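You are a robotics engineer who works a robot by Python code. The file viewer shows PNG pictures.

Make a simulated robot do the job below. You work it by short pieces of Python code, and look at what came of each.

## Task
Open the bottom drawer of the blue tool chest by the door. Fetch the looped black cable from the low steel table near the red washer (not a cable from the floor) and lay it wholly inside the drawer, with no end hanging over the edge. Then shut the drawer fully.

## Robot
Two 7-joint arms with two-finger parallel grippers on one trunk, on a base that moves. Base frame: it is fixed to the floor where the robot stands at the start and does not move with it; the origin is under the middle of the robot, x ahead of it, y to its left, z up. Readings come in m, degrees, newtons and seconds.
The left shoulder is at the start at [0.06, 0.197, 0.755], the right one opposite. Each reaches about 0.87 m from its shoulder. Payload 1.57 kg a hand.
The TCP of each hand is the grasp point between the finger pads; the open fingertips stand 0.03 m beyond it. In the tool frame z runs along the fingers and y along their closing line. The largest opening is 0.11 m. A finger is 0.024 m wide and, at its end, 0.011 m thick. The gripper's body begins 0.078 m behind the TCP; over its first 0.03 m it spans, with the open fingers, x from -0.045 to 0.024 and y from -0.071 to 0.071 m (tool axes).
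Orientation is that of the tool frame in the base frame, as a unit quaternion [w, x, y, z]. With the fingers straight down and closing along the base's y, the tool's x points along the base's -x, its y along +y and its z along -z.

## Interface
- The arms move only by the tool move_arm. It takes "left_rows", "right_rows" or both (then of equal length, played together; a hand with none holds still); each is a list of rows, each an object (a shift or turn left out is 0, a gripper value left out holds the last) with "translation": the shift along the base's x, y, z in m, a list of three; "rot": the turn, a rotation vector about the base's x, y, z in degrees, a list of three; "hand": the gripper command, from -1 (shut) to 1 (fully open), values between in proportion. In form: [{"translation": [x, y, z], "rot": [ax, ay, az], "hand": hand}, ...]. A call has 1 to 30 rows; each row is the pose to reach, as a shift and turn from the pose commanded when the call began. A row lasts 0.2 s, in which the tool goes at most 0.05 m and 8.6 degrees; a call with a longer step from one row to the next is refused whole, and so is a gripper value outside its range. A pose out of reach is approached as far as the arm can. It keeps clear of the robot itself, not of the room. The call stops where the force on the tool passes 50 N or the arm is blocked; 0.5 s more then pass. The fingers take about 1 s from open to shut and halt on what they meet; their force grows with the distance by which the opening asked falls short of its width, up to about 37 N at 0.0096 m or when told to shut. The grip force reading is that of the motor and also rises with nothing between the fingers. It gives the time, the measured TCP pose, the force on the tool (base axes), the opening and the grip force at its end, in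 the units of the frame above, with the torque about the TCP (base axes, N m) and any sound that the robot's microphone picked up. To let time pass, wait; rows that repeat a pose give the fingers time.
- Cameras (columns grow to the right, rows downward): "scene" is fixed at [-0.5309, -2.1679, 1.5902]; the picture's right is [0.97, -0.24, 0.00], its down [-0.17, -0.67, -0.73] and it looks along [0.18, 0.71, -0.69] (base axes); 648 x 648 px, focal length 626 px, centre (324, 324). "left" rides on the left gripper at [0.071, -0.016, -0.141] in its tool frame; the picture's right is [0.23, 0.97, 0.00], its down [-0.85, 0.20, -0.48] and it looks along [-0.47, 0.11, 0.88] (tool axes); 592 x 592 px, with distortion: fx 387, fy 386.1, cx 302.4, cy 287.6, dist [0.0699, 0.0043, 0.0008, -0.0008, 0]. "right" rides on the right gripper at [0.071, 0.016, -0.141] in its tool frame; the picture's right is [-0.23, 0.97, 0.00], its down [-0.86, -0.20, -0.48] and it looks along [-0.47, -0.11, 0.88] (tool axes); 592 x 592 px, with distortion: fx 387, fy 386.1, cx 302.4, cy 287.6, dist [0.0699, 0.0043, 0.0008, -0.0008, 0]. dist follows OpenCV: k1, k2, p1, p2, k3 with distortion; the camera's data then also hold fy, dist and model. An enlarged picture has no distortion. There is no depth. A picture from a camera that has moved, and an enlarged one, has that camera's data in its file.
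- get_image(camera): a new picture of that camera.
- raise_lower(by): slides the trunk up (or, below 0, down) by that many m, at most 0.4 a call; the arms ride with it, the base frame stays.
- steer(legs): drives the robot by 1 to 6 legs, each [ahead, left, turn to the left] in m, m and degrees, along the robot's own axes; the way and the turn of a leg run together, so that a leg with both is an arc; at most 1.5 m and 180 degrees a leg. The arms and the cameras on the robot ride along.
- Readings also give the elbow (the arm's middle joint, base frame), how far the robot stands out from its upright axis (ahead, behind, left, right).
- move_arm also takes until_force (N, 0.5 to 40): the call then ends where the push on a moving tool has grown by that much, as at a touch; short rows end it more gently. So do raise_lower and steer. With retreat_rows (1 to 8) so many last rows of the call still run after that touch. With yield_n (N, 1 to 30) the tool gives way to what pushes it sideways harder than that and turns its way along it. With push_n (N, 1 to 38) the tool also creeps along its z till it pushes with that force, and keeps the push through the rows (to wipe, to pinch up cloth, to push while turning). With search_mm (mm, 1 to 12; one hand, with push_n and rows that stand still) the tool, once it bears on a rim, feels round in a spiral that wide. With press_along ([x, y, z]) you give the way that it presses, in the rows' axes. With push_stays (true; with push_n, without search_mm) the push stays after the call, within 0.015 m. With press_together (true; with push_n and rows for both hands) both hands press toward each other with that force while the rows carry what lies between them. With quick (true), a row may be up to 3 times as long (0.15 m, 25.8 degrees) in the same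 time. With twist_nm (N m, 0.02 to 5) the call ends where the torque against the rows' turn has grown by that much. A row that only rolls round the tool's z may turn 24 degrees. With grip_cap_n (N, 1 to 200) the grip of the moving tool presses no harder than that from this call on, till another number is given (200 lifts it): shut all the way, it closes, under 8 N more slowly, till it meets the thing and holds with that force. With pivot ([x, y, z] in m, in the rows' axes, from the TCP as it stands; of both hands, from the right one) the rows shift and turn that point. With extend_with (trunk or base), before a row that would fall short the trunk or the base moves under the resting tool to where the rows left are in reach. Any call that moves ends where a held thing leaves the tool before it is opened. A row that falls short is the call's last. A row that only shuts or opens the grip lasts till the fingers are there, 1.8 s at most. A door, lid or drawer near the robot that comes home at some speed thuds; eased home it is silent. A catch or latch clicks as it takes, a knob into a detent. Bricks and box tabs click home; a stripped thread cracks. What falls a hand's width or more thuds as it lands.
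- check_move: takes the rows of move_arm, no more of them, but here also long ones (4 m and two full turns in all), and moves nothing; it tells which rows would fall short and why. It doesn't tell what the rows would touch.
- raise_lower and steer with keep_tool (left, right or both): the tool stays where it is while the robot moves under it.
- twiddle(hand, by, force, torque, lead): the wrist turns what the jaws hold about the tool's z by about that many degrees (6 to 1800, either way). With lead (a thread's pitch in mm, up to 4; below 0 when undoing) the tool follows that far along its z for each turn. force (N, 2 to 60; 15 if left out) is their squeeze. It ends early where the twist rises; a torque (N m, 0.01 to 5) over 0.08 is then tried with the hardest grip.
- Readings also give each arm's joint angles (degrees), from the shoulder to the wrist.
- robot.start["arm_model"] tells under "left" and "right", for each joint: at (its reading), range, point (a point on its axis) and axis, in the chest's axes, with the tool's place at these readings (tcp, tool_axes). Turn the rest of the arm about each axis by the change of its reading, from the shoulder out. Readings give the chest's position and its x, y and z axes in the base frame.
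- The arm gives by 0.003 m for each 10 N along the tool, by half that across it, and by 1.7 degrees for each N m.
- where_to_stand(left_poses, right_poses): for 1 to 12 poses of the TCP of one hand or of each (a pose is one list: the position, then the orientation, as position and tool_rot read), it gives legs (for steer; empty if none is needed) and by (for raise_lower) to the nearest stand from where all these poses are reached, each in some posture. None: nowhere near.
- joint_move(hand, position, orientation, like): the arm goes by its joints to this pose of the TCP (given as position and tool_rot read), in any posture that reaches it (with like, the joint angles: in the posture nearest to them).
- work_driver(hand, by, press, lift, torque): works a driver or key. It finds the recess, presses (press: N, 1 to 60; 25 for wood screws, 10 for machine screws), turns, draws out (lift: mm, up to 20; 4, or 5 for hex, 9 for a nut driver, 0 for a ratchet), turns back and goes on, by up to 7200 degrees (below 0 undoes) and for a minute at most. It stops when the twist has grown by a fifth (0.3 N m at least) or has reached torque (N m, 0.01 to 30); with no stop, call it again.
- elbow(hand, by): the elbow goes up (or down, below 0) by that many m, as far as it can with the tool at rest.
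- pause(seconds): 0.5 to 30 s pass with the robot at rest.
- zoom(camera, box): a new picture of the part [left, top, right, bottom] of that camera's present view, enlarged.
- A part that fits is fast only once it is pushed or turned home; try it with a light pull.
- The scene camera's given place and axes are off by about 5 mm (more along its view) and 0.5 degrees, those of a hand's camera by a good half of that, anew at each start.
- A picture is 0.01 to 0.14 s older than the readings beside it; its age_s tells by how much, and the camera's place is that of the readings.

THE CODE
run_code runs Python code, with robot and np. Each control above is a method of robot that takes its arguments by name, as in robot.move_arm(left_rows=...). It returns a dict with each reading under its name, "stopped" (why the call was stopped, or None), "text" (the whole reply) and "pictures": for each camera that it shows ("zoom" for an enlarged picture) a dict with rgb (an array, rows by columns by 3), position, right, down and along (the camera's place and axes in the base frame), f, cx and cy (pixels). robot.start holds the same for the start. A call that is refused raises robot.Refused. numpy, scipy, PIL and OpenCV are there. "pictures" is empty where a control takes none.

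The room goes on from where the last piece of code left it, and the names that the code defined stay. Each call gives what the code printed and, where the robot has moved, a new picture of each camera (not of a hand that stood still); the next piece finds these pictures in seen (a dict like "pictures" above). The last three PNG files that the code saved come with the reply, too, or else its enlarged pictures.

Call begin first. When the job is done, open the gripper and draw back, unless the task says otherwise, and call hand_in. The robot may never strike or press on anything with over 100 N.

Request:
begin()

```text
The code runs in /workdir/runs/start0.
time_s: 0.0
left_position: [0.3084, 0.2248, 0.5533]
left_tool_rot: [-0.001, -0.001, 1.0, 0.0]
left_ft_force: [-0.2, -0.1, 0.7]
left_torque: [0.0, -0.01, 0.0]
left_opening: 0.1101
left_grip_force: 0.0
left_joint angles: [4.7, 7.6, -1.4, 145.4, 0.4, 27.0, -6.5]
left_elbow: [0.1385, 0.2049, 1.0587]
right_position: [0.3791, -0.0398, 0.5359]
right_tool_rot: [0.0, -0.001, 1.0, -0.001]
right_ft_force: [0.8, 0.8, 0.3]
right_torque: [0.02, -0.01, 0.0]
right_opening: 0.1097
right_grip_force: 0.2
right_joint angles: [-26.1, 24.1, 0.1, 123.8, -0.2, 32.1, 26.4]
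right_elbow: [0.2036, -0.1274, 1.0251]
trunk travel left (down, up): [-0.25, 0.74]
robot x, y, heading: [0.0009, 0.0002, -0.0]
stands out: [0.433, 0.29, 0.295, 0.286]
chest position: [-0.0005, 0.0005, 0.753]
chest axes: [[1.0, 0.0, -0.0016], [0.0, 1.0, -0.0007], [0.0016, 0.0007, 1.0]]
at 0 s; pictures: scene, right, left
```

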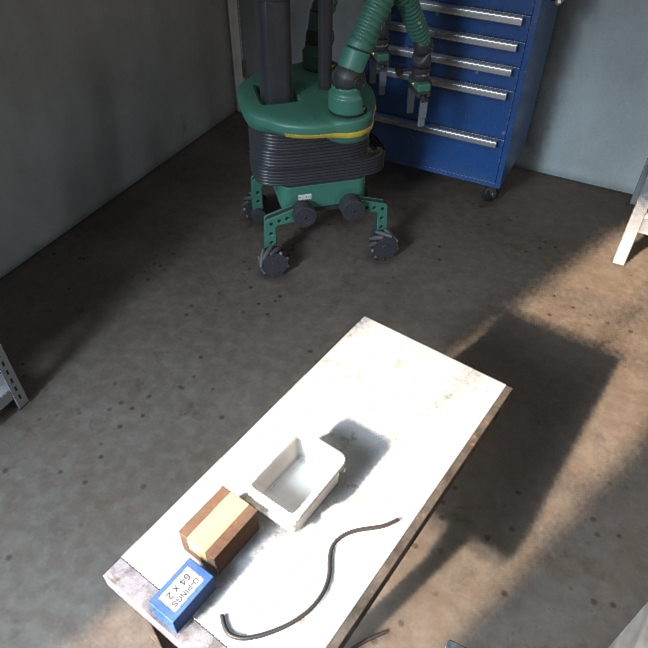

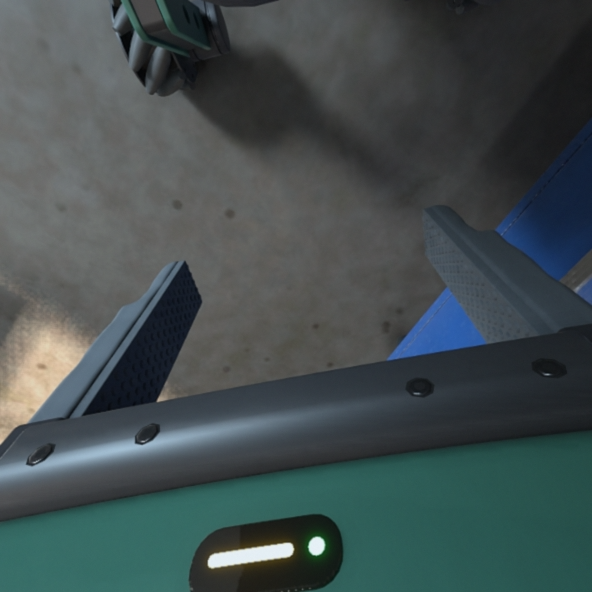

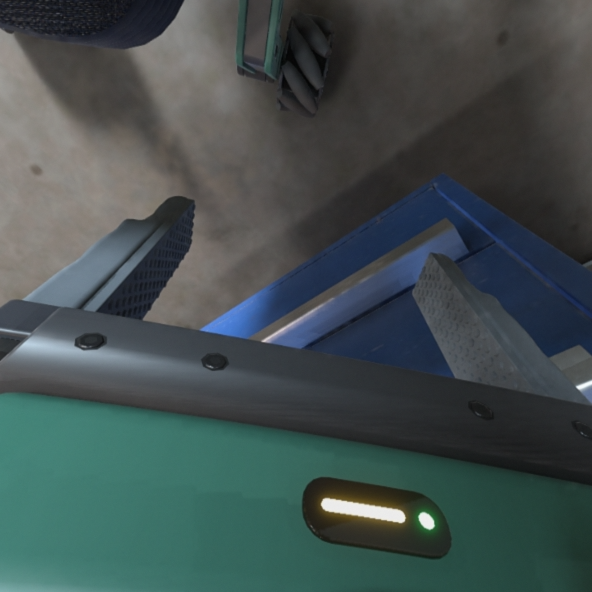

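```python
import numpy as np, cv2, json
from PIL import Image
print(robot.start.keys())
print(robot.start['text'])
print(json.dumps(robot.start['arm_model'],default=lambda o:np.array(o).tolist())[:3000])
for k,v in robot.start['pictures'].items():
    print(k,{a:b for a,b in v.items() if a!='rgb'})
z=robot.zoom(camera='scene',box=[340,0,580,240])
z2=robot.zoom(camera='scene',box=[180,440,440,648])
print({a:b for a,b in z['pictures']['zoom'].items() if a!='rgb'})
```

```text
dict_keys(['stopped', 'text', 'time_s', 'left_position', 'left_tool_rot', 'left_ft_force', 'left_torque', 'left_opening', 'left_grip_force', 'left_joint angles', 'left_elbow', 'right_position', 'right_tool_rot', 'right_ft_force', 'right_torque', 'right_opening', 'right_grip_force', 'right_joint angles', 'right_elbow', 'trunk travel left (down, up)', 'robot x, y, heading', 'stands out', 'chest position', 'chest axes', 'pictures', 'arm_model'])
time_s: 0.0
left_position: [0.3084, 0.2248, 0.5533]
left_tool_rot: [-0.001, -0.001, 1.0, 0.0]
left_ft_force: [-0.2, -0.1, 0.7]
left_torque: [0.0, -0.01, 0.0]
left_opening: 0.1101
left_grip_force: 0.0
left_joint angles: [4.7, 7.6, -1.4, 145.4, 0.4, 27.0, -6.5]
left_elbow: [0.1385, 0.2049, 1.0587]
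right_position: [0.3791, -0.0398, 0.5359]
right_tool_rot: [0.0, -0.001, 1.0, -0.001]
right_ft_force: [0.8, 0.8, 0.3]
right_torque: [0.02, -0.01, 0.0]
right_opening: 0.1097
right_grip_force: 0.2
right_joint angles: [-26.1, 24.1, 0.1, 123.8, -0.2, 32.1, 26.4]
right_elbow: [0.2036, -0.1274, 1.0251]
trunk travel left (down, up): [-0.25, 0.74]
robot x, y, heading: [0.0009, 0.0002, -0.0]
stands out: [0.433, 0.29, 0.295, 0.286]
chest position: [-0.0005, 0.0005, 0.753]
chest axes: [[1.0, 0.0, -0.0016], [0.0, 1.0, -0.0007], [0.0016, 0.0007, 1.0]]
{"left": {"at": [4.72, 7.59, -1.43, 145.38, 0.41, 27.0, -6.51], "range": [[-129.0, 129.0], [-18.0, 155.0], [-147.0, 147.0], [2.0, 147.0], [-164.0, 164.0], [-115.0, 115.0], [-172.0, 172.0]], "point": [[0.059, 0.1967, -0.0988], [0.0588, 0.1967, 0.0012], [0.0709, 0.1976, 0.0936], [0.1342, 0.2036, 0.3045], [0.2105, 0.2121, 0.2326], [0.3057, 0.2231, 0.0453], [0.3059, 0.2231, -0.0247]], "axis": [[-0.0016, -0.0007, 1.0], [-0.0824, 0.9966, 0.0006], [-0.1301, -0.0102, -0.9914], [-0.107, 0.9943, 0.0038], [-0.4528, -0.0521, 0.8901], [-0.1133, 0.9936, 0.0006], [-0.0019, -0.0008, 1.0]], "slides": [false, false, false, false, false, false, false], "tcp": [0.3062, 0.2233, -0.1977], "tool_axes": [[-1.0, 0.0, -0.0019], [0.0, 1.0, 0.0008], [0.0019, 0.0008, -1.0]]}, "right": {"at": [-26.13, 24.08, 0.13, 123.76, -0.15, 32.12, 26.36], "range": [[-129.0, 129.0], [-18.0, 155.0], [-147.0, 147.0], [2.0, 147.0], [-164.0, 164.0], [-115.0, 115.0], [-172.0, 172.0]], "point": [[0.059, -0.1976, -0.0991], [0.0588, -0.1977, 0.0009], [0.0928, -0.181, 0.0861], [0.2012, -0.1278, 0.2703], [0.2755, -0.0911, 0.2055], [0.3762, -0.0413, 0.0276], [0.3763, -0.0413, -0.0424]], "axis": [[0.0016, 0.0007, -1.0], [-0.4403, 0.8978, -0.0001], [0.3649, 0.179, 0.9137], [-0.4421, 0.8969, 0.0008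], [0.4784, 0.2366, -0.8457], [-0.4441, 0.896, -0.0006], [0.0023, 0.0005, -1.0]], "slides": [false, false, false, false, false, false, false], "tcp": [0.3767, -0.0412, -0.2154], "tool_axes": [[-1.0, -0.0002, -0.0023], [-0.0002, 1.0, 0.0005], [0.0023, 0.0005, -1.0]]}}
scene {'position': array([-0.5309, -2.1679,  1.5902]), 'right': array([ 0.9701, -0.2426,  0.    ]), 'down': array([-0.1665, -0.666 , -0.7271]), 'along': array([ 0.1764,  0.7054, -0.6865]), 'f': 626.3, 'cx': 324.0, 'cy': 324.0, 'age_s': 0.041}
right {'position': array([ 0.307 , -0.025 ,  0.6753]), 'right': array([ 2.268e-01,  9.740e-01, -1.000e-04]), 'down': array([ 0.8552, -0.1991,  0.4785]), 'along': array([ 0.4661, -0.1085, -0.8781]), 'f': 387.0, 'cx': 302.4, 'cy': 287.6, 'fy': 386.1, 'dist': array([ 0.0699,  0.0043,  0.0008, -0.0008,  0.    ]), 'model': 'radial', 'age_s': 0.032}
left {'position': array([0.2375, 0.208 , 0.6944]), 'right': array([-2.262e-01,  9.740e-01,  1.000e-04]), 'down': array([0.8561, 0.1987, 0.4771]), 'along': array([ 0.4648,  0.1081, -0.8788]), 'f': 387.0, 'cx': 302.4, 'cy': 287.6, 'fy': 386.1, 'dist': array([ 0.0699,  0.0043,  0.0008, -0.0008,  0.    ]), 'model': 'radial', 'age_s': 0.042}
{'position': array([-0.5309, -2.1679,  1.5902]), 'right': array([ 0.9701, -0.2426,  0.    ]), 'down': array([-0.1665, -0.666 , -0.7271]), 'along': array([ 0.1764,  0.7054, -0.6865]), 'f': 1690.9, 'cx': -43.2, 'cy': 874.8, 'age_s': 0.041}
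at 0 s; pictures: 002_zoom.png, 003_zoom.png
```

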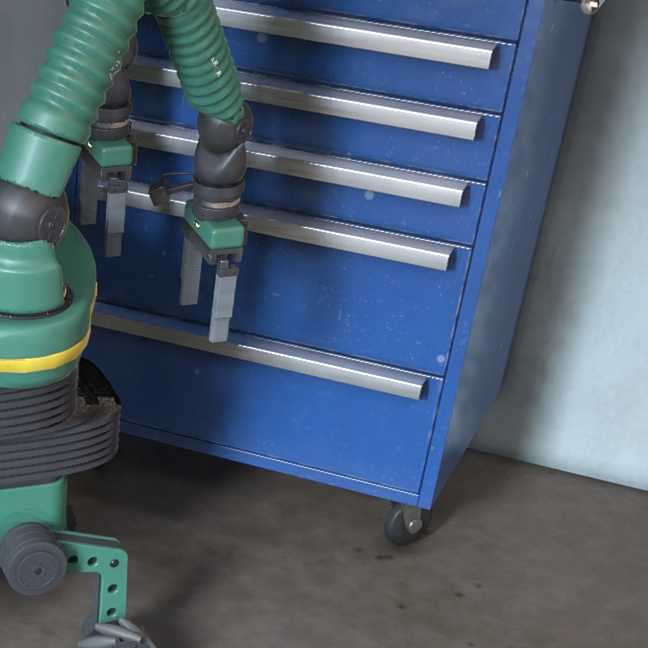

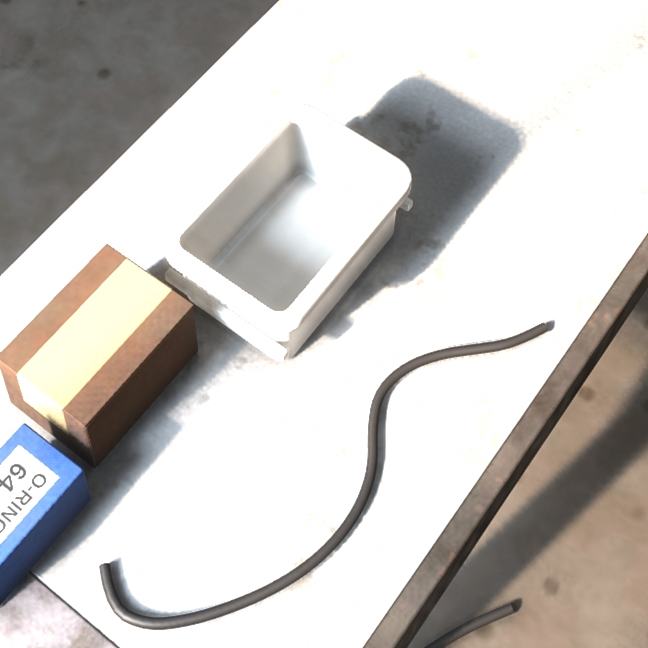

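```python
from scipy.spatial.transform import Rotation as R
def ray(p,u,v):
    fy=p.get('fy',p['f'])
    x=(u-p['cx'])/p['f']; y=(v-p['cy'])/fy
    if 'dist' in p and p['dist'] is not None:
        K=np.array([[p['f'],0,p['cx']],[0,fy,p['cy']],[0,0,1]])
        x,y=cv2.undistortPoints(np.array([[[u,v]]],float),K,np.array(p['dist'],float))[0,0]
    d=x*np.array(p['right'])+y*np.array(p['down'])+np.array(p['along'])
    return np.array(p['position'],float),d/np.linalg.norm(d)
def onz(p,u,v,z):
    o,d=ray(p,u,v); return o+d*(z-o[2])/d[2]
def onplane(p,u,v,p0,n):
    o,d=ray(p,u,v); n=np.array(n,float); return o+d*((np.array(p0)-o)@n)/(d@n)
def proj(p,X):
    X=np.atleast_2d(X)-np.array(p['position'])
    c=np.stack([X@p['right'],X@p['down'],X@p['along']],1)
    fy=p.get('fy',p['f'])
    K=np.array([[p['f'],0,p['cx']],[0,fy,p['cy']],[0,0,1]])
    d=np.array(p['dist'],float) if 'dist' in p else np.zeros(5)
    return cv2.projectPoints(c,np.zeros(3),np.zeros(3),K,d)[0][:,0]
def tri(*obs):
    A=np.zeros((3,3));b=np.zeros(3);rs=[]
    for p,u,v in obs:
        o,d=ray(p,u,v);M=np.eye(3)-np.outer(d,d);A+=M;b+=M@o;rs.append((o,M))
    X=np.linalg.solve(A,b)
    return X,[round(float(np.linalg.norm(M@(X-o))),4) for o,M in rs]
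np.set_printoptions(precision=4,suppress=True)
S0=robot.start['pictures']['scene'];L0=robot.start['pictures']['left'];R0=robot.start['pictures']['right']
Z=z['pictures']['zoom']
print('caster',onz(Z,403,543,0))
for zz in (0.08,0.1,0.12,0.14): print(zz,onz(Z,431,510,zz),onz(Z,120,432,zz),onz(Z,502,388,zz), onz(L0,441,175,zz),onz(L0,200,330,zz),onz(R0,390,360,zz))
print('wall',onz(Z,470,449,0),onz(Z,647,490,0))
print('left wall',onz(S0,0,278,0),onz(S0,238,110,0))
print('bench',onz(S0,620,264,0),'shelf',onz(S0,22,408,0))
for zz in (0.4,0.5,0.6,0.7):print(zz,[onz(S0,u,v,zz)[:2] for u,v in [(365,317),(512,389),(104,577),(400,520),(224,616)]])
```

```text
caster [0.829  0.0897 0.    ]
0.08 [0.8503 0.0592 0.08  ] [0.4239 0.4391 0.08  ] [1.169  0.4239 0.08  ] [0.3212 0.447  0.08  ] [0.6965 0.1142 0.08  ] [0.8175 0.0306 0.08  ]
0.1 [0.832  0.0297 0.1   ] [0.4112 0.4046 0.1   ] [1.1465 0.3896 0.1   ] [0.3185 0.4392 0.1   ] [0.6815 0.1172 0.1   ] [0.8003 0.0287 0.1   ]
0.12 [0.8137 0.0002 0.12  ] [0.3986 0.3701 0.12  ] [1.124  0.3552 0.12  ] [0.3157 0.4314 0.12  ] [0.6666 0.1203 0.12  ] [0.7832 0.0268 0.12  ]
0.14 [ 0.7954 -0.0293  0.14  ] [0.3859 0.3355 0.14  ] [1.1015 0.3209 0.14  ] [0.313  0.4236 0.14  ] [0.6517 0.1233 0.14  ] [0.766 0.025 0.14 ]
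wall [1.0889 0.3576 0.    ] [1.3317 0.1453 0.    ]
left wall [-1.3177  0.042   0.    ] [-0.1676  1.3398  0.    ]
bench [ 1.1469 -0.4805  0.    ] shelf [-1.1672 -0.6811  0.    ]
0.4 [array([-0.1067, -0.9451]), array([ 0.1725, -1.2878]), array([-0.8121, -1.5346]), array([-0.2158, -1.5591]), array([-0.596 , -1.6646])]
0.5 [array([-0.1424, -1.0478]), array([ 0.1134, -1.3617]), array([-0.7885, -1.5878]), array([-0.2422, -1.6103]), array([-0.5906, -1.7069])]
0.6 [array([-0.178 , -1.1506]), array([ 0.0543, -1.4357]), array([-0.7649, -1.641 ]), array([-0.2687, -1.6614]), array([-0.5851, -1.7492])]
0.7 [array([-0.2136, -1.2533]), array([-0.0048, -1.5096]), array([-0.7413, -1.6942]), array([-0.2952, -1.7126]), array([-0.5796, -1.7915])]
at 0 s; pictures: none, as the robot has not moved
```

```python
last={}
def show(r,keys=('stopped','time_s','left_position','left_tool_rot','left_ft_force','left_opening','right_position','right_tool_rot','right_ft_force','right_opening','robot x, y, heading','stands out','trunk travel left (down, up)')):
    global last
    last=r
    print(r['text'])
def rows(tr=(0,0,0),rot=(0,0,0),hand=None,n=None,step=0.04,astep=7.5):
    tr=np.array(tr,float);rot=np.array(rot,float)
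    if n is None: n=int(max(1,np.ceil(np.linalg.norm(tr)/step),np.ceil(np.linalg.norm(rot)/astep)))
    out=[]
    for i in range(1,n+1):
        d={'translation':(tr*i/n).tolist(),'rot':(rot*i/n).tolist()}
        if hand is not None:d['hand']=hand
        out.append(d)
    return out
r=robot.steer(legs=[[-0.12,-0.25,0]]);show(r)
r=robot.raise_lower(by=0.4);show(r)
```

```text
time_s: 1.8
left_position: [0.1868, -0.0253, 0.5541]
left_tool_rot: [0.0, -0.004, 1.0, 0.0]
left_ft_force: [-0.5, -0.5, -0.5]
left_torque: [0.02, -0.02, 0.01]
left_opening: 0.1101
left_grip_force: 0.0
left_joint angles: [5.1, 7.8, -1.5, 145.3, 0.7, 26.9, -7.2]
left_elbow: [0.0179, -0.045, 1.0565]
right_position: [0.2592, -0.2901, 0.5375]
right_tool_rot: [0.0, -0.003, 1.0, 0.0]
right_ft_force: [-0.5, -0.3, 0.4]
right_torque: [0.05, -0.05, -0.01]
right_opening: 0.1097
right_grip_force: 0.0
right_joint angles: [-26.5, 24.2, 0.1, 123.5, -0.3, 32.4, 26.8]
right_elbow: [0.0876, -0.3768, 1.0221]
trunk travel left (down, up): [-0.25, 0.74]
robot x, y, heading: [-0.1217, -0.2538, 0.5]
stands out: [0.433, 0.328, 0.294, 0.293]
chest position: [-0.1179, -0.2544, 0.7545]
chest axes: [[1.0, 0.0065, -0.0003], [-0.0065, 1.0, 0.0042], [0.0003, -0.0042, 1.0]]
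time_s: 7.3
left_position: [0.1885, -0.0229, 0.953]
left_tool_rot: [-0.001, -0.003, 1.0, -0.002]
left_ft_force: [0.4, -0.3, 0.3]
left_torque: [-0.02, 0.02, -0.02]
left_opening: 0.1101
left_grip_force: 0.0
left_joint angles: [5.6, 7.7, -0.7, 145.5, 0.3, 26.9, -6.5]
left_elbow: [0.018, -0.0494, 1.4567]
right_position: [0.2604, -0.2887, 0.9371]
right_tool_rot: [-0.001, -0.004, 1.0, -0.001]
right_ft_force: [-0.4, -0.4, -0.3]
right_torque: [0.0, 0.04, 0.02]
right_opening: 0.1097
right_grip_force: 0.1
right_joint angles: [-25.9, 24.1, 0.4, 123.8, -0.4, 32.1, 26.6]
right_elbow: [0.0864, -0.3756, 1.4243]
trunk travel left (down, up): [-0.65, 0.34]
robot x, y, heading: [-0.1165, -0.2498, 0.4]
stands out: [0.434, 0.328, 0.296, 0.293]
chest position: [-0.1162, -0.2504, 1.1544]
chest axes: [[1.0, 0.0064, -0.0017], [-0.0064, 1.0, -0.0007], [0.0017, 0.0007, 1.0]]
at 7 s; pictures: scene, right, left
```

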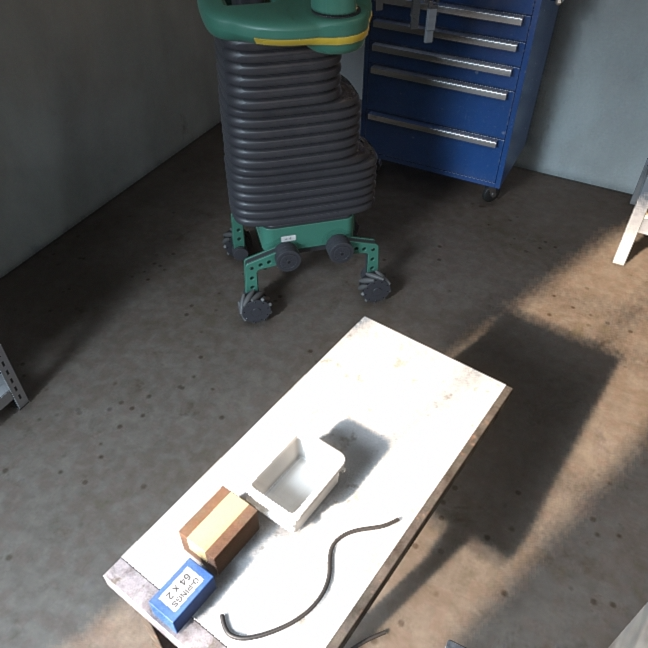

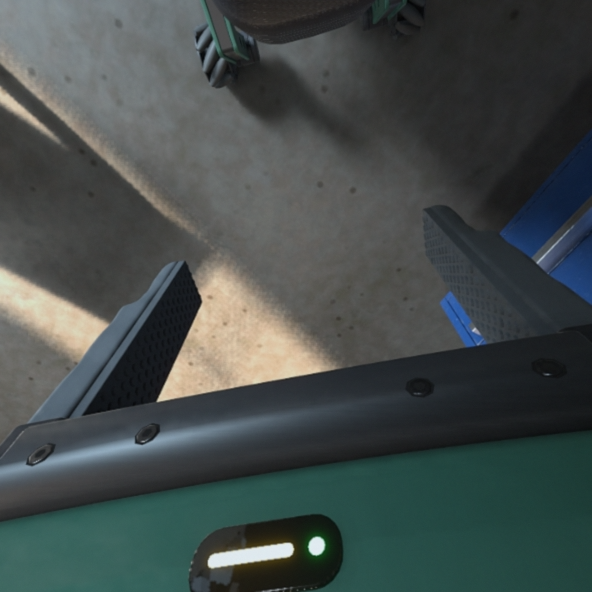

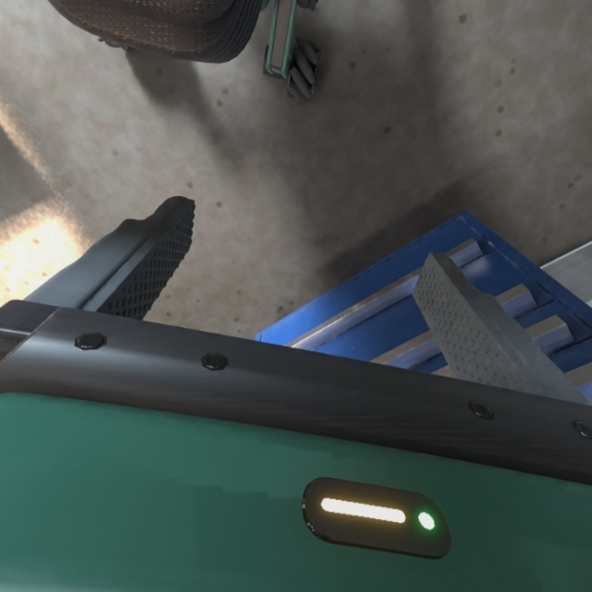

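```python
def q2R(q): return R.from_quat([q[1],q[2],q[3],q[0]])
def R2q(r):
    q=r.as_quat(); return [float(q[3]),float(q[0]),float(q[1]),float(q[2])]
def up(p,name):
    im=Image.fromarray(p['rgb'])
    if p['down'][2]>0: im=im.rotate(180)
    im.save(name)
rl=rows((0.12,0,0.15),(0,-65,0),n=10)
rr=rows((0.06,-0.15,0.15),(0,-65,0),n=10)
print(robot.check_move(left_rows=rl,right_rows=rr)['text'])
r=robot.move_arm(left_rows=rl,right_rows=rr);show(r)
```

```text
left hand would fall short: row 1, 2, 3, 4, 5, 6, 7, 8, 9, 10 (row 1: joint 4 at its end (1 is at the shoulder); short by 0.004 m and 2.0 degrees; the last pose is in reach with the trunk moved by -0.15 m; with extend_with the robot looks for a place from which the rows are in reach)
right hand would fall short: row 6, 7, 8, 9, 10 (row 6: joint 4 at its end (1 is at the shoulder); short by 0.023 m and 7.0 degrees; the last pose is in reach with the trunk moved by -0.2 m; with extend_with the robot looks for a place from which the rows are in reach)
time_s: 8.8
left_position: [0.1974, -0.0249, 0.9672]
left_tool_rot: [0.041, -0.002, 0.999, -0.001]
left_ft_force: [-0.3, 0.7, 0.2]
left_torque: [-0.01, 0.04, -0.05]
left_opening: 0.1101
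left_grip_force: 0.1
left_joint angles: [5.8, 3.3, -0.5, 147.0, 1.4, 25.0, -7.5]
left_elbow: [-0.0085, -0.0475, 1.4643]
left hand out of reach, approached as far as the arm can: row 1 (row 1: joint 4 at its end (1 is at the shoulder); short by 0.004 m and 2.0 degrees)
right_position: [0.2648, -0.3048, 0.9533]
right_tool_rot: [0.056, -0.002, 0.998, 0.0]
right_ft_force: [-0.3, 0.3, -0.6]
right_torque: [-0.01, 0.0, -0.01]
right_opening: 0.1097
right_grip_force: 0.1
right_joint angles: [-27.9, 18.3, -2.6, 129.5, -4.3, 26.5, 29.2]
right_elbow: [0.0593, -0.3868, 1.4399]
left joints allow a turn about the tool's z of: [170.0, -180.0]
right joints allow a turn about the tool's z of: [10.0, -260.0]
trunk travel left (down, up): [-0.65, 0.34]
robot x, y, heading: [-0.1165, -0.2498, 0.4]
stands out: [0.419, 0.328, 0.295, 0.293]
chest position: [-0.1164, -0.2506, 1.1545]
chest axes: [[1.0, 0.0064, -0.0016], [-0.0064, 1.0, -0.0006], [0.0016, 0.0006, 1.0]]
at 9 s; pictures: scene, right, left
```

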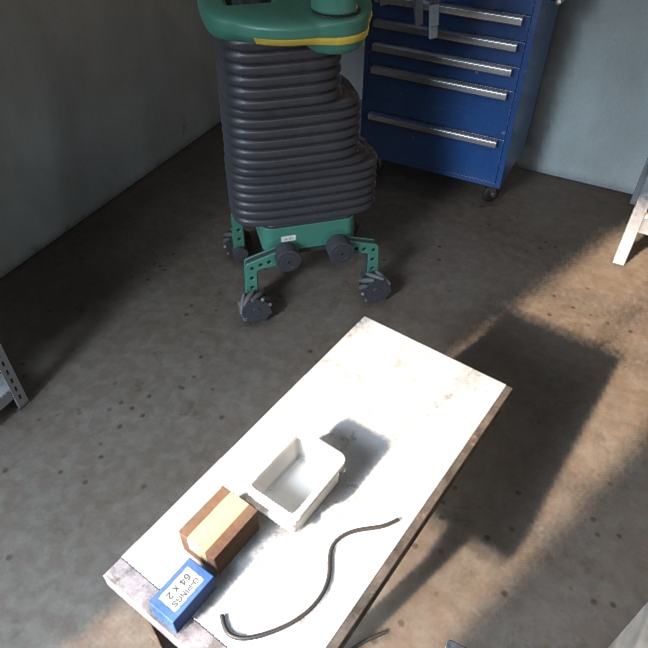

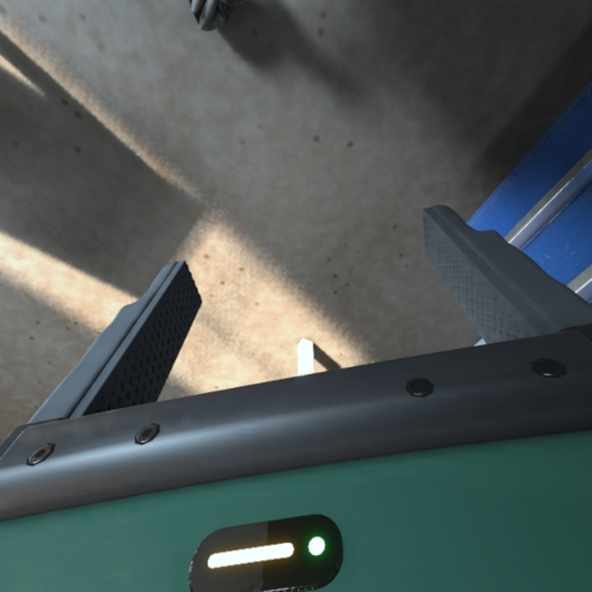

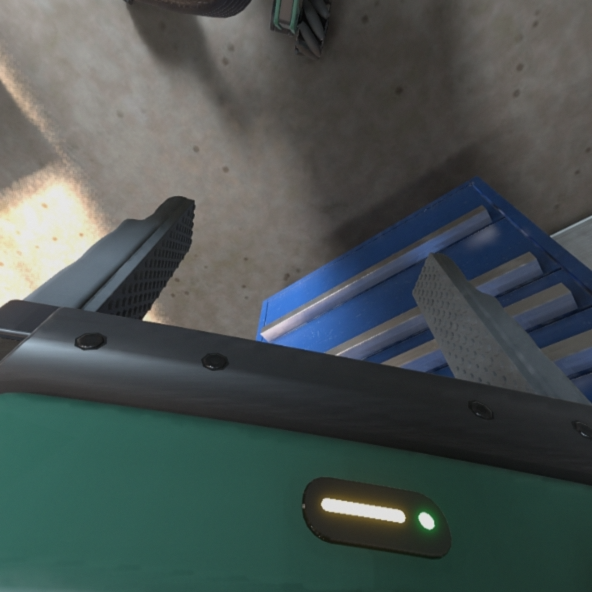

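```python
def pose(h):
    return np.array(last[h+'_position'],float),q2R(last[h+'_tool_rot'])
def path(h,p=None,Rt=None,hand=None,n=None,step=0.04,astep=7.5):
    p0,R0_=pose(h)
    tr=np.zeros(3) if p is None else np.array(p,float)-p0
    rot=np.zeros(3) if Rt is None else (Rt*R0_.inv()).as_rotvec(degrees=True)
    return rows(tr,rot,hand,n,step,astep)
DOWN=q2R([0,0,1,0])
def ori(yaw=0,tilt=0,roll=0):
    # yaw: heading the fingers lean toward, tilt: from straight down, roll about tool z
    return R.from_euler('z',yaw,degrees=True)*R.from_euler('y',-tilt,degrees=True)*DOWN*R.from_euler('z',roll,degrees=True)
def brief(r):
    global last
    last=r
    t=r['text'].split('\n')
    print('\n'.join(l for l in t if not any(k in l for k in ('chest axes','chest position','_elbow','joints allow'))))
rl=path('left',(0.42,-0.04,1.02),ori(0,60),n=10)
rr=path('right',(0.40,-0.55,1.02),ori(-20,60),n=10)
c=robot.check_move(left_rows=rl,right_rows=rr);print(c)
```

```text
{'stopped': None, 'text': 'left hand would fall short: row 3 (row 3: joint 4 at its end (1 is at the shoulder); short by 0.019 m and 6.0 degrees; another posture of the arm reaches the last pose; with extend_with the robot looks for a place from which the rows are in reach)', 'left hand would fall short': 'row 3 (row 3: joint 4 at its end (1 is at the shoulder); short by 0.019 m and 6.0 degrees; another posture of the arm reaches the last pose; with extend_with the robot looks for a place from which the rows are in reach)', 'pictures': {}}
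at 9 s; pictures: scene
```

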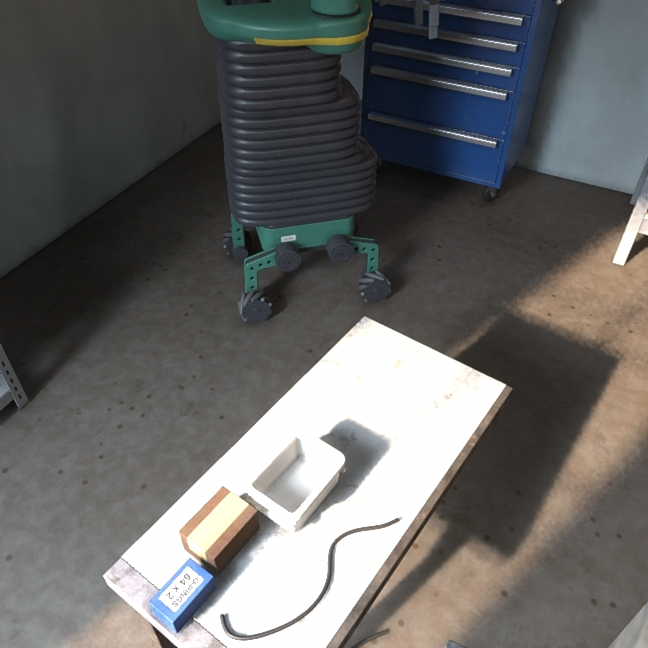

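```python
r=robot.move_arm(left_rows=path('left',(0.30,-0.04,0.95),None,n=3),right_rows=path('right',(0.30,-0.40,0.95),None,n=3));last=r
rl=path('left',(0.42,-0.04,1.02),ori(0,60),n=10)
rr=path('right',(0.40,-0.55,1.02),ori(-20,60),n=10)
c=robot.check_move(left_rows=rl,right_rows=rr);print(c['text'])
r=robot.move_arm(left_rows=rl,right_rows=rr);brief(r)
```

```text
every row is in reach
time_s: 13.6
left_position: [0.4165, -0.0413, 1.0205]
left_tool_rot: [0.499, 0.001, 0.867, 0.0]
left_ft_force: [0.2, -0.3, 0.3]
left_torque: [0.02, 0.0, -0.01]
left_opening: 0.1101
left_grip_force: 0.0
left_joint angles: [10.8, 21.5, 9.3, 142.9, -0.5, -44.1, -3.9]
right_position: [0.3949, -0.5474, 1.018]
right_tool_rot: [0.493, 0.15, 0.853, -0.087]
right_ft_force: [-0.4, 0.6, -0.7]
right_torque: [-0.02, 0.01, -0.01]
right_opening: 0.1097
right_grip_force: 0.1
right_joint angles: [-32.5, 26.9, -41.5, 144.9, 5.0, -43.2, 18.7]
trunk travel left (down, up): [-0.65, 0.34]
robot x, y, heading: [-0.1165, -0.2498, 0.4]
stands out: [0.568, 0.328, 0.294, 0.373]
at 14 s; pictures: scene, right, left
```

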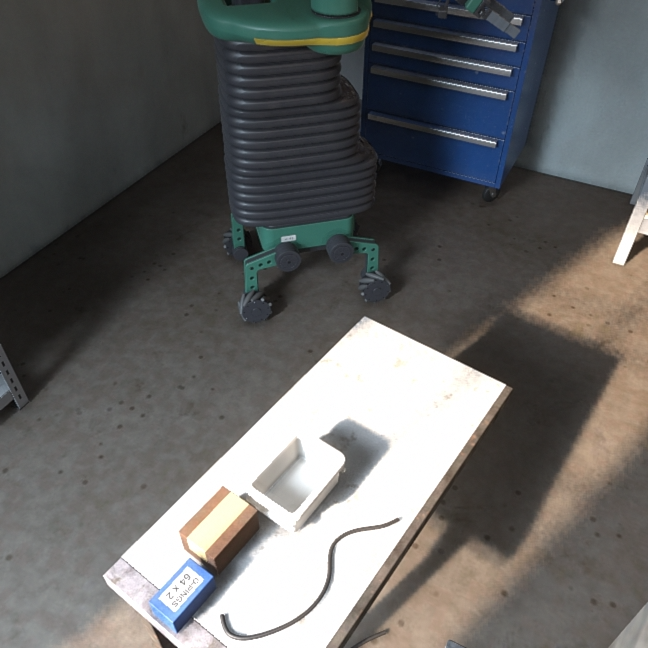

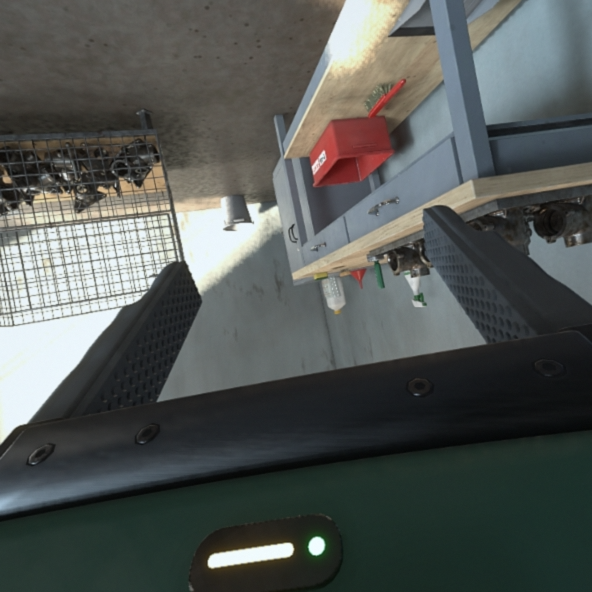

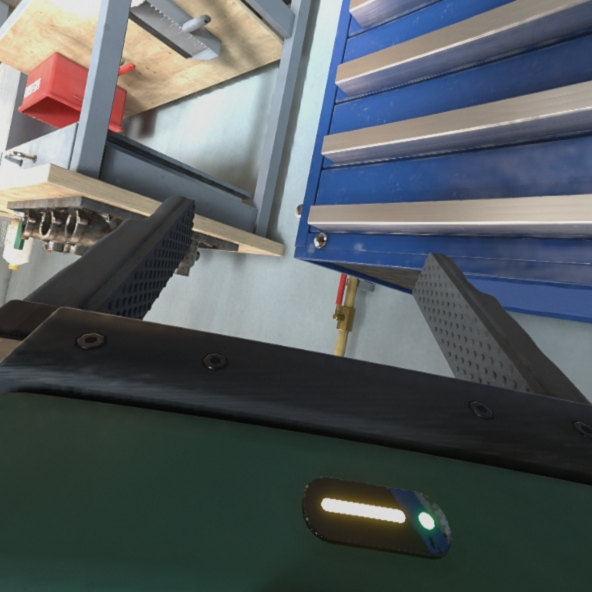

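```python
views=[]
def grab(cams=('left','right')):
    out={}
    for c in cams:
        out[c]=robot.get_image(camera=c)['pictures'][c]
    return out
def montage(ps,name,cols=2):
    ims=[]
    for p in ps:
        a=p['rgb']
        if p['down'][2]>0: a=a[::-1,::-1]
        ims.append(a)
    while len(ims)%cols: ims.append(np.zeros_like(ims[0]))
    Image.fromarray(np.vstack([np.hstack(ims[i:i+cols]) for i in range(0,len(ims),cols)])).save(name)
views.append(grab())
r=robot.steer(legs=[[0,0,-55]]);brief(r);views.append(grab())
r=robot.steer(legs=[[0,0,-50]]);brief(r);views.append(grab())
montage([views[1]['left'],views[1]['right'],views[2]['left'],views[2]['right']],'m.png')
```

```text
time_s: 16.5
left_position: [0.363, -0.5653, 1.02]
left_tool_rot: [0.444, 0.396, 0.771, -0.227]
left_ft_force: [0.3, -0.4, -0.5]
left_torque: [-0.01, 0.03, -0.02]
left_opening: 0.1101
left_grip_force: 0.2
left_joint angles: [10.8, 21.4, 9.3, 142.8, -0.5, -43.9, -3.9]
right_position: [-0.0621, -0.841, 1.0188]
right_tool_rot: [0.4, 0.523, 0.689, -0.303]
right_ft_force: [-0.1, 0.2, -0.2]
right_torque: [0.0, 0.0, -0.02]
right_opening: 0.1097
right_grip_force: 0.0
right_joint angles: [-32.4, 27.0, -41.4, 144.9, 4.9, -43.2, 18.8]
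trunk travel left (down, up): [-0.65, 0.34]
robot x, y, heading: [-0.1203, -0.2557, -54.4]
stands out: [0.569, 0.318, 0.308, 0.373]
time_s: 19.4
left_position: [-0.0553, -0.8231, 1.0209]
left_tool_rot: [0.305, 0.687, 0.527, -0.396]
left_ft_force: [0.6, -0.3, 0.1]
left_torque: [0.0, 0.0, -0.02]
left_opening: 0.1101
left_grip_force: 0.0
left_joint angles: [10.8, 21.4, 9.3, 142.8, -0.5, -43.9, -3.9]
right_position: [-0.5381, -0.6714, 1.0191]
right_tool_rot: [0.232, 0.767, 0.399, -0.445]
right_ft_force: [0.2, 0.0, 0.6]
right_torque: [0.01, 0.01, 0.01]
right_opening: 0.1097
right_grip_force: 0.1
right_joint angles: [-32.4, 27.0, -41.4, 144.9, 4.9, -43.2, 18.8]
trunk travel left (down, up): [-0.65, 0.34]
robot x, y, heading: [-0.1191, -0.2482, -104.7]
stands out: [0.569, 0.324, 0.301, 0.373]
at 19 s; pictures: scene, right, left, m.png
```

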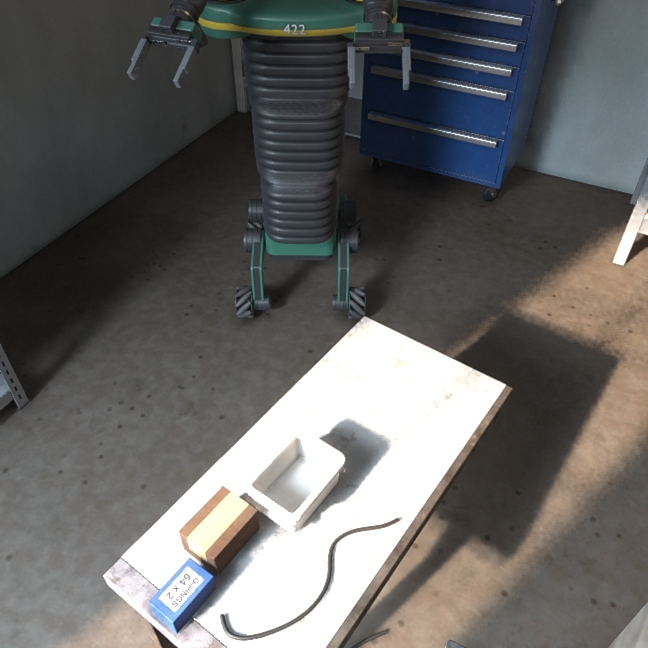

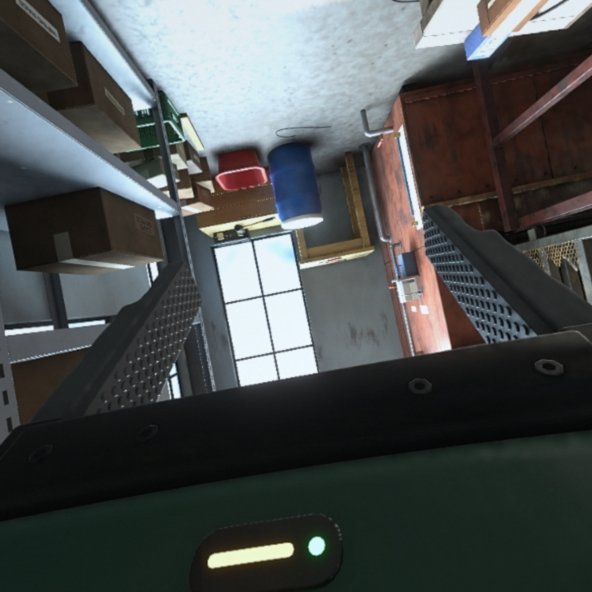

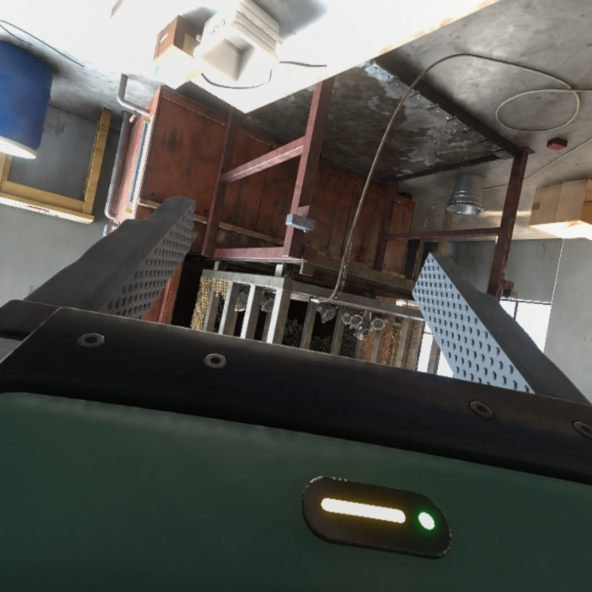

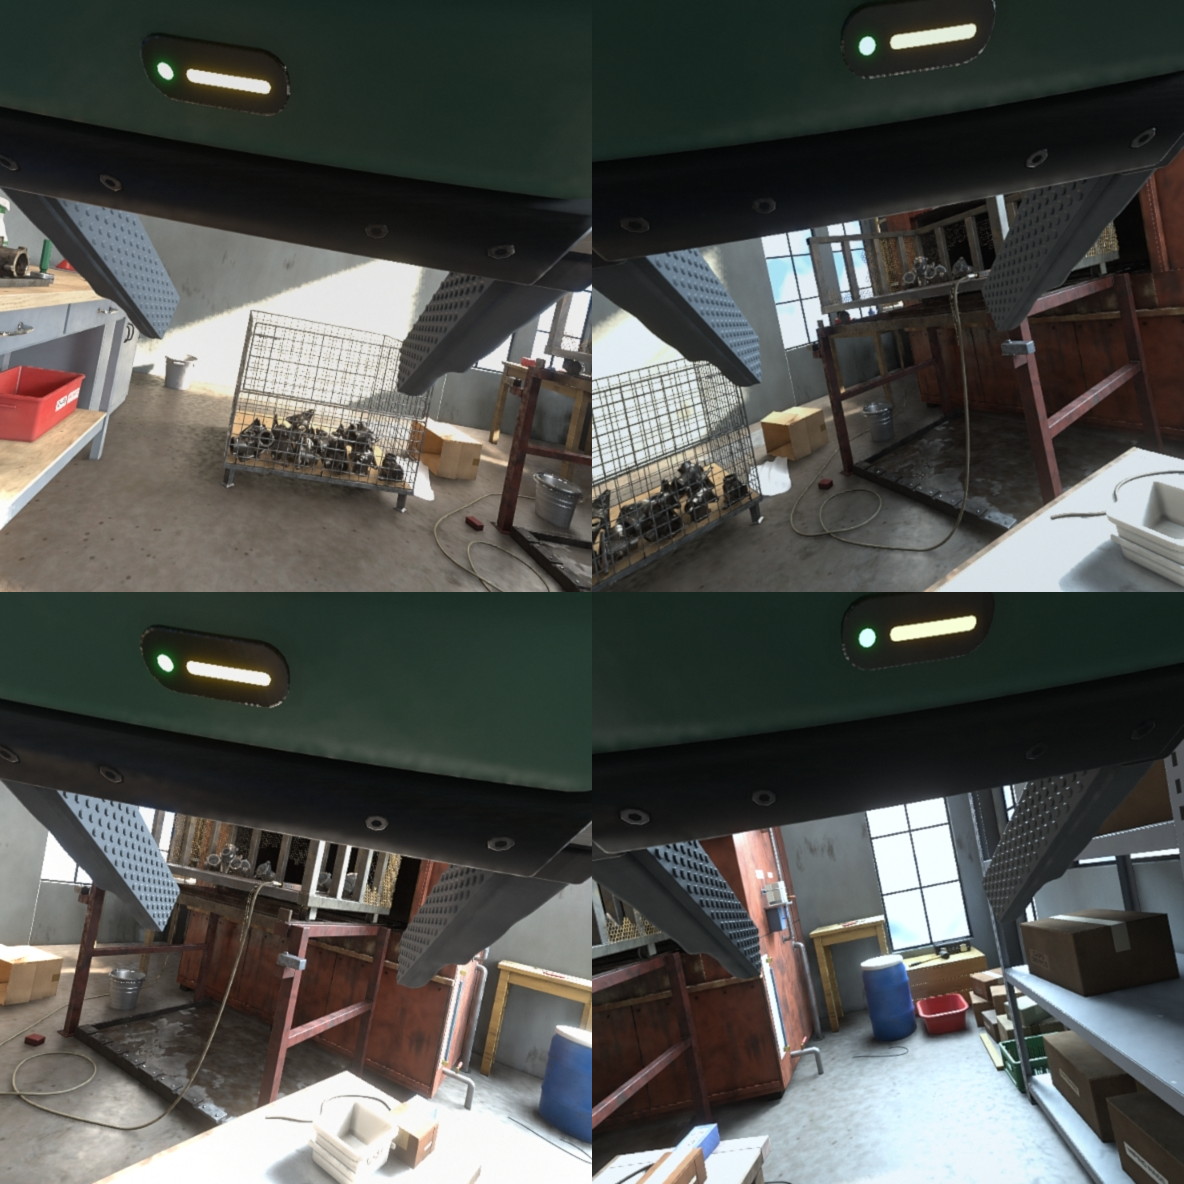

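```python
rl=path('left',(-0.04,-0.83,1.0),ori(-105,25),n=6)
rr=path('right',(-0.47,-0.72,1.0),ori(-95,25),n=6)
c=robot.check_move(left_rows=rl,right_rows=rr);print(c['text'])
r=robot.move_arm(left_rows=rl,right_rows=rr);brief(r)
```

```text
every row is in reach
time_s: 22.4
left_position: [-0.0415, -0.8297, 0.9999]
left_tool_rot: [0.132, 0.774, 0.595, -0.173]
left_ft_force: [-0.2, 0.3, 0.0]
left_torque: [0.01, -0.03, 0.01]
left_opening: 0.1101
left_grip_force: 0.0
left_joint angles: [9.3, 21.4, 6.1, 117.6, -0.7, 16.0, -3.9]
right_position: [-0.4719, -0.7187, 0.9986]
right_tool_rot: [0.146, 0.72, 0.659, -0.159]
right_ft_force: [-0.8, 0.1, 0.6]
right_torque: [0.04, 0.03, -0.01]
right_opening: 0.1097
right_grip_force: 0.0
right_joint angles: [50.0, 32.3, 53.2, 116.5, -49.0, 24.7, 25.3]
trunk travel left (down, up): [-0.65, 0.34]
robot x, y, heading: [-0.1191, -0.2482, -104.6]
stands out: [0.575, 0.324, 0.301, 0.389]
at 22 s; pictures: scene, right, left
```

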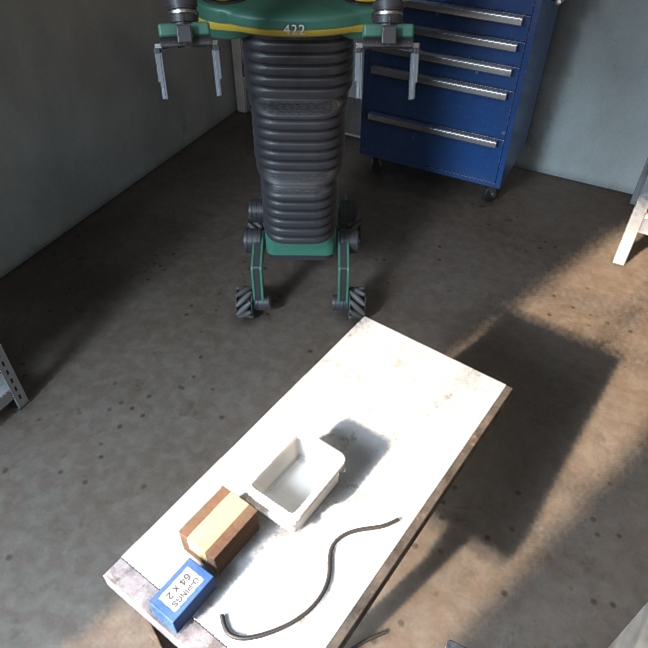

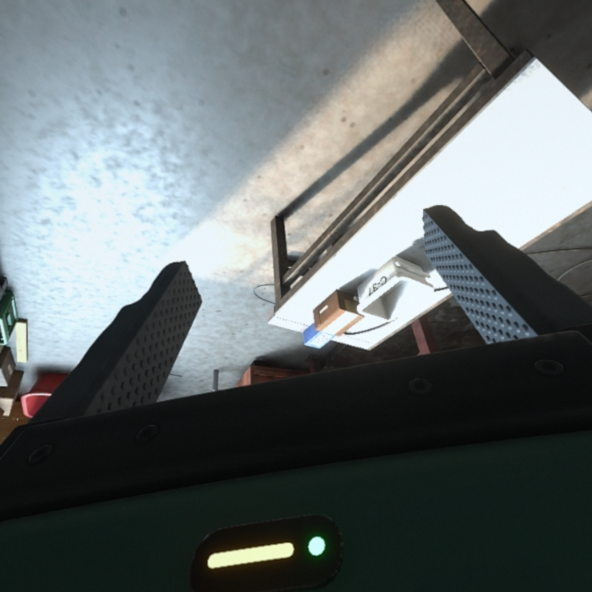

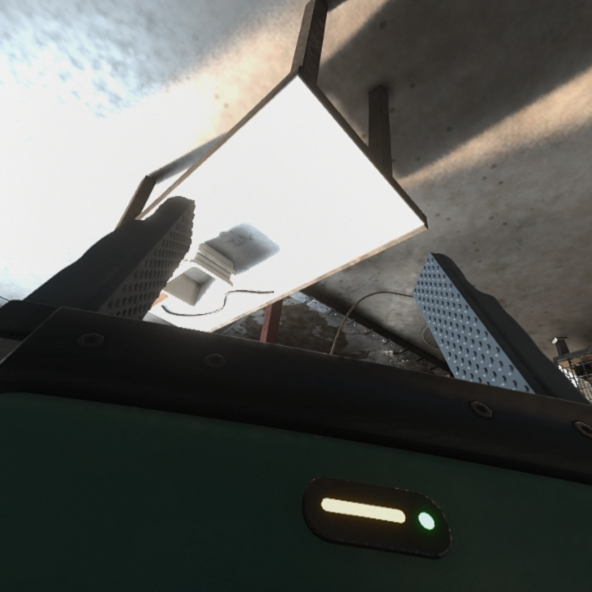

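```python
V=dict(seen)
A=tri((V['scene'],365,317),(V['left'],298,75),(V['right'],535,57));print(A)
B=tri((V['scene'],512,389),(V['left'],426,225));print(B)
C=tri((V['scene'],104,577),(V['right'],268,322));print(C)
print(tri((V['scene'],400,519),(V['left'],274,292)))
zt=A[0][2]
print('D',onz(V['right'],369,350,zt))
Z2=z2['pictures']['zoom']
cab=[(548,326),(505,343),(440,355),(400,372),(378,405),(372,470),(350,525),(300,572),(230,607),(160,623),(125,615),(110,595),(106,568)]
P=np.array([onz(Z2,u,v,zt+0.004) for u,v in cab]);print(P, np.linalg.norm(np.diff(P,axis=0),axis=1).sum())
print('legs',onz(V['left'],378,88,0),onz(V['left'],316,2,0),onz(V['right'],277,219,0))
print('washer stand leg',onz(views[2]['left'],523,150,0), onz(views[2]['left'],370,63,0))
print('shelf',onz(V['scene'],22,408,0))
print('floor cable',onz(V['scene'],386,632,0))
```

```text
(array([-0.1179, -1.    ,  0.4527]), [0.0075, 0.0061, 0.0026])
(array([ 0.1488, -1.3207,  0.445 ]), [0.0025, 0.0025])
(array([-0.7939, -1.562 ,  0.4477]), [0.0068, 0.0068])
(array([-0.224 , -1.5861,  0.4543]), [0.0056, 0.0056])
D [-0.5224 -1.8849  0.4527]
[[-0.2302 -1.5856  0.4567]
 [-0.2679 -1.5913  0.4567]
 [-0.3205 -1.5887  0.4567]
 [-0.3546 -1.5948  0.4567]
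 [-0.378  -1.6169  0.4567]
 [-0.3951 -1.6649  0.4567]
 [-0.4206 -1.7003  0.4567]
 [-0.4627 -1.7238  0.4567]
 [-0.5151 -1.7352  0.4567]
 [-0.564  -1.7339  0.4567]
 [-0.5867 -1.7227  0.4567]
 [-0.5951 -1.7069  0.4567]
 [-0.5954 -1.6878  0.4567]] 0.4653320893711253
legs [ 0.0443 -1.2433  0.    ] [-0.1201 -1.049   0.    ] [-0.7319 -1.5643  0.    ]
washer stand leg [ 0.6565 -2.8901  0.    ] [-0.1798 -2.2694  0.    ]
shelf [-1.1672 -0.6811  0.    ]
floor cable [-0.2407 -1.6289  0.    ]
at 22 s; pictures: none, as the robot has not moved
```

```python
r=robot.move_arm(left_rows=path('left',(-0.02,-0.75,0.95),ori(-105,15),n=6),right_rows=path('right',(-0.43,-0.66,0.95),ori(-105,15),n=6));last=r;print(r['stopped'])
r=robot.steer(legs=[[0,0,155.6]]);brief(r)
```

```text
None
time_s: 30.6
left_position: [-0.0008, 0.2432, 0.9506]
left_tool_rot: [0.117, -0.42, 0.898, 0.057]
left_ft_force: [1.0, 0.6, 0.0]
left_torque: [-0.04, 0.0, 0.04]
left_opening: 0.1101
left_grip_force: 0.0
left_joint angles: [8.5, 20.7, 4.6, 128.2, -1.8, 16.1, -3.4]
right_position: [0.3316, -0.0068, 0.9516]
right_tool_rot: [0.117, -0.423, 0.897, 0.055]
right_ft_force: [-0.5, 0.2, 0.3]
right_torque: [0.01, 0.0, 0.02]
right_opening: 0.1097
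right_grip_force: 0.1
right_joint angles: [37.0, 29.1, 43.3, 124.4, -49.4, 26.0, 43.7]
trunk travel left (down, up): [-0.649, 0.341]
robot x, y, heading: [-0.1187, -0.2511, 50.6]
stands out: [0.497, 0.332, 0.303, 0.345]
at 31 s; pictures: scene, right, left
```

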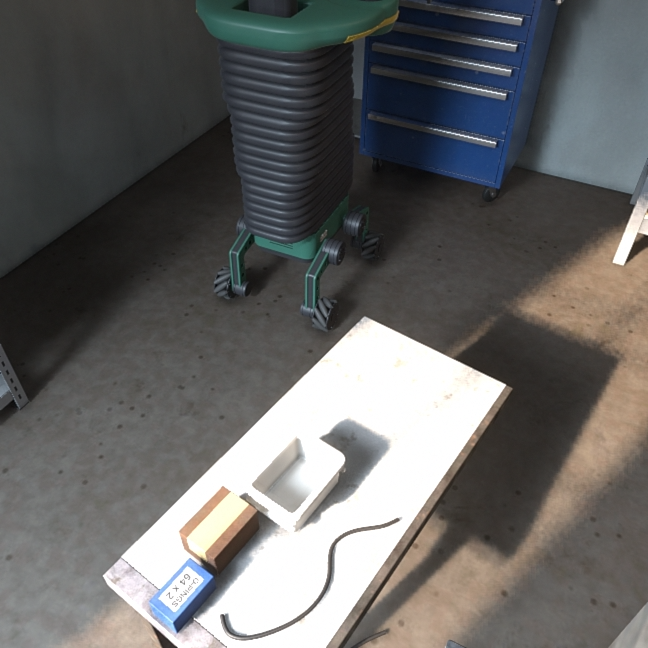

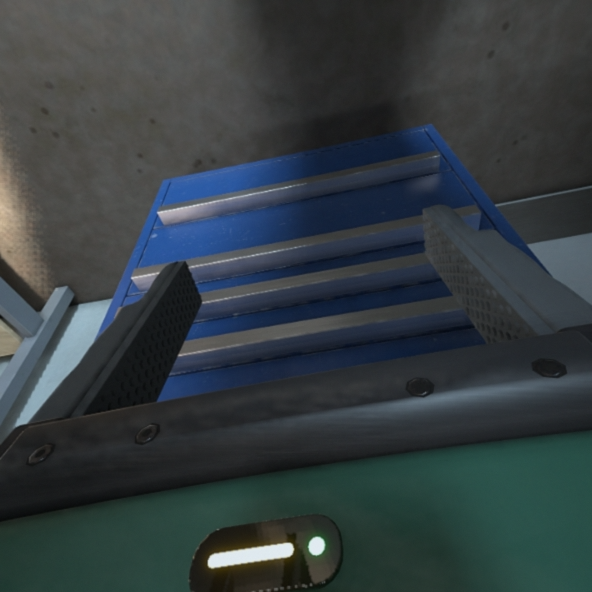

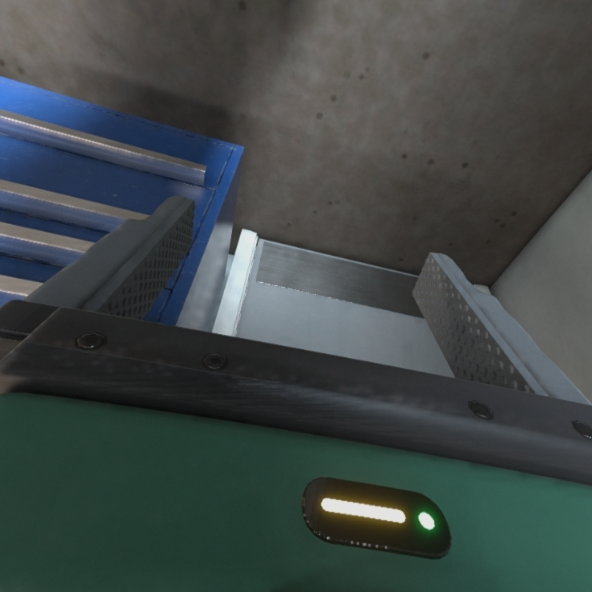

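```python
V=dict(seen)
za=robot.zoom(camera='scene',box=[440,110,540,210])['pictures']['zoom']
zb=robot.zoom(camera='right',box=[130,160,230,260])['pictures']['zoom']
zc=robot.zoom(camera='left',box=[160,120,260,220])['pictures']['zoom']
```

```text
at 31 s; pictures: 031_zoom.png, 032_zoom.png, 033_zoom.png
```

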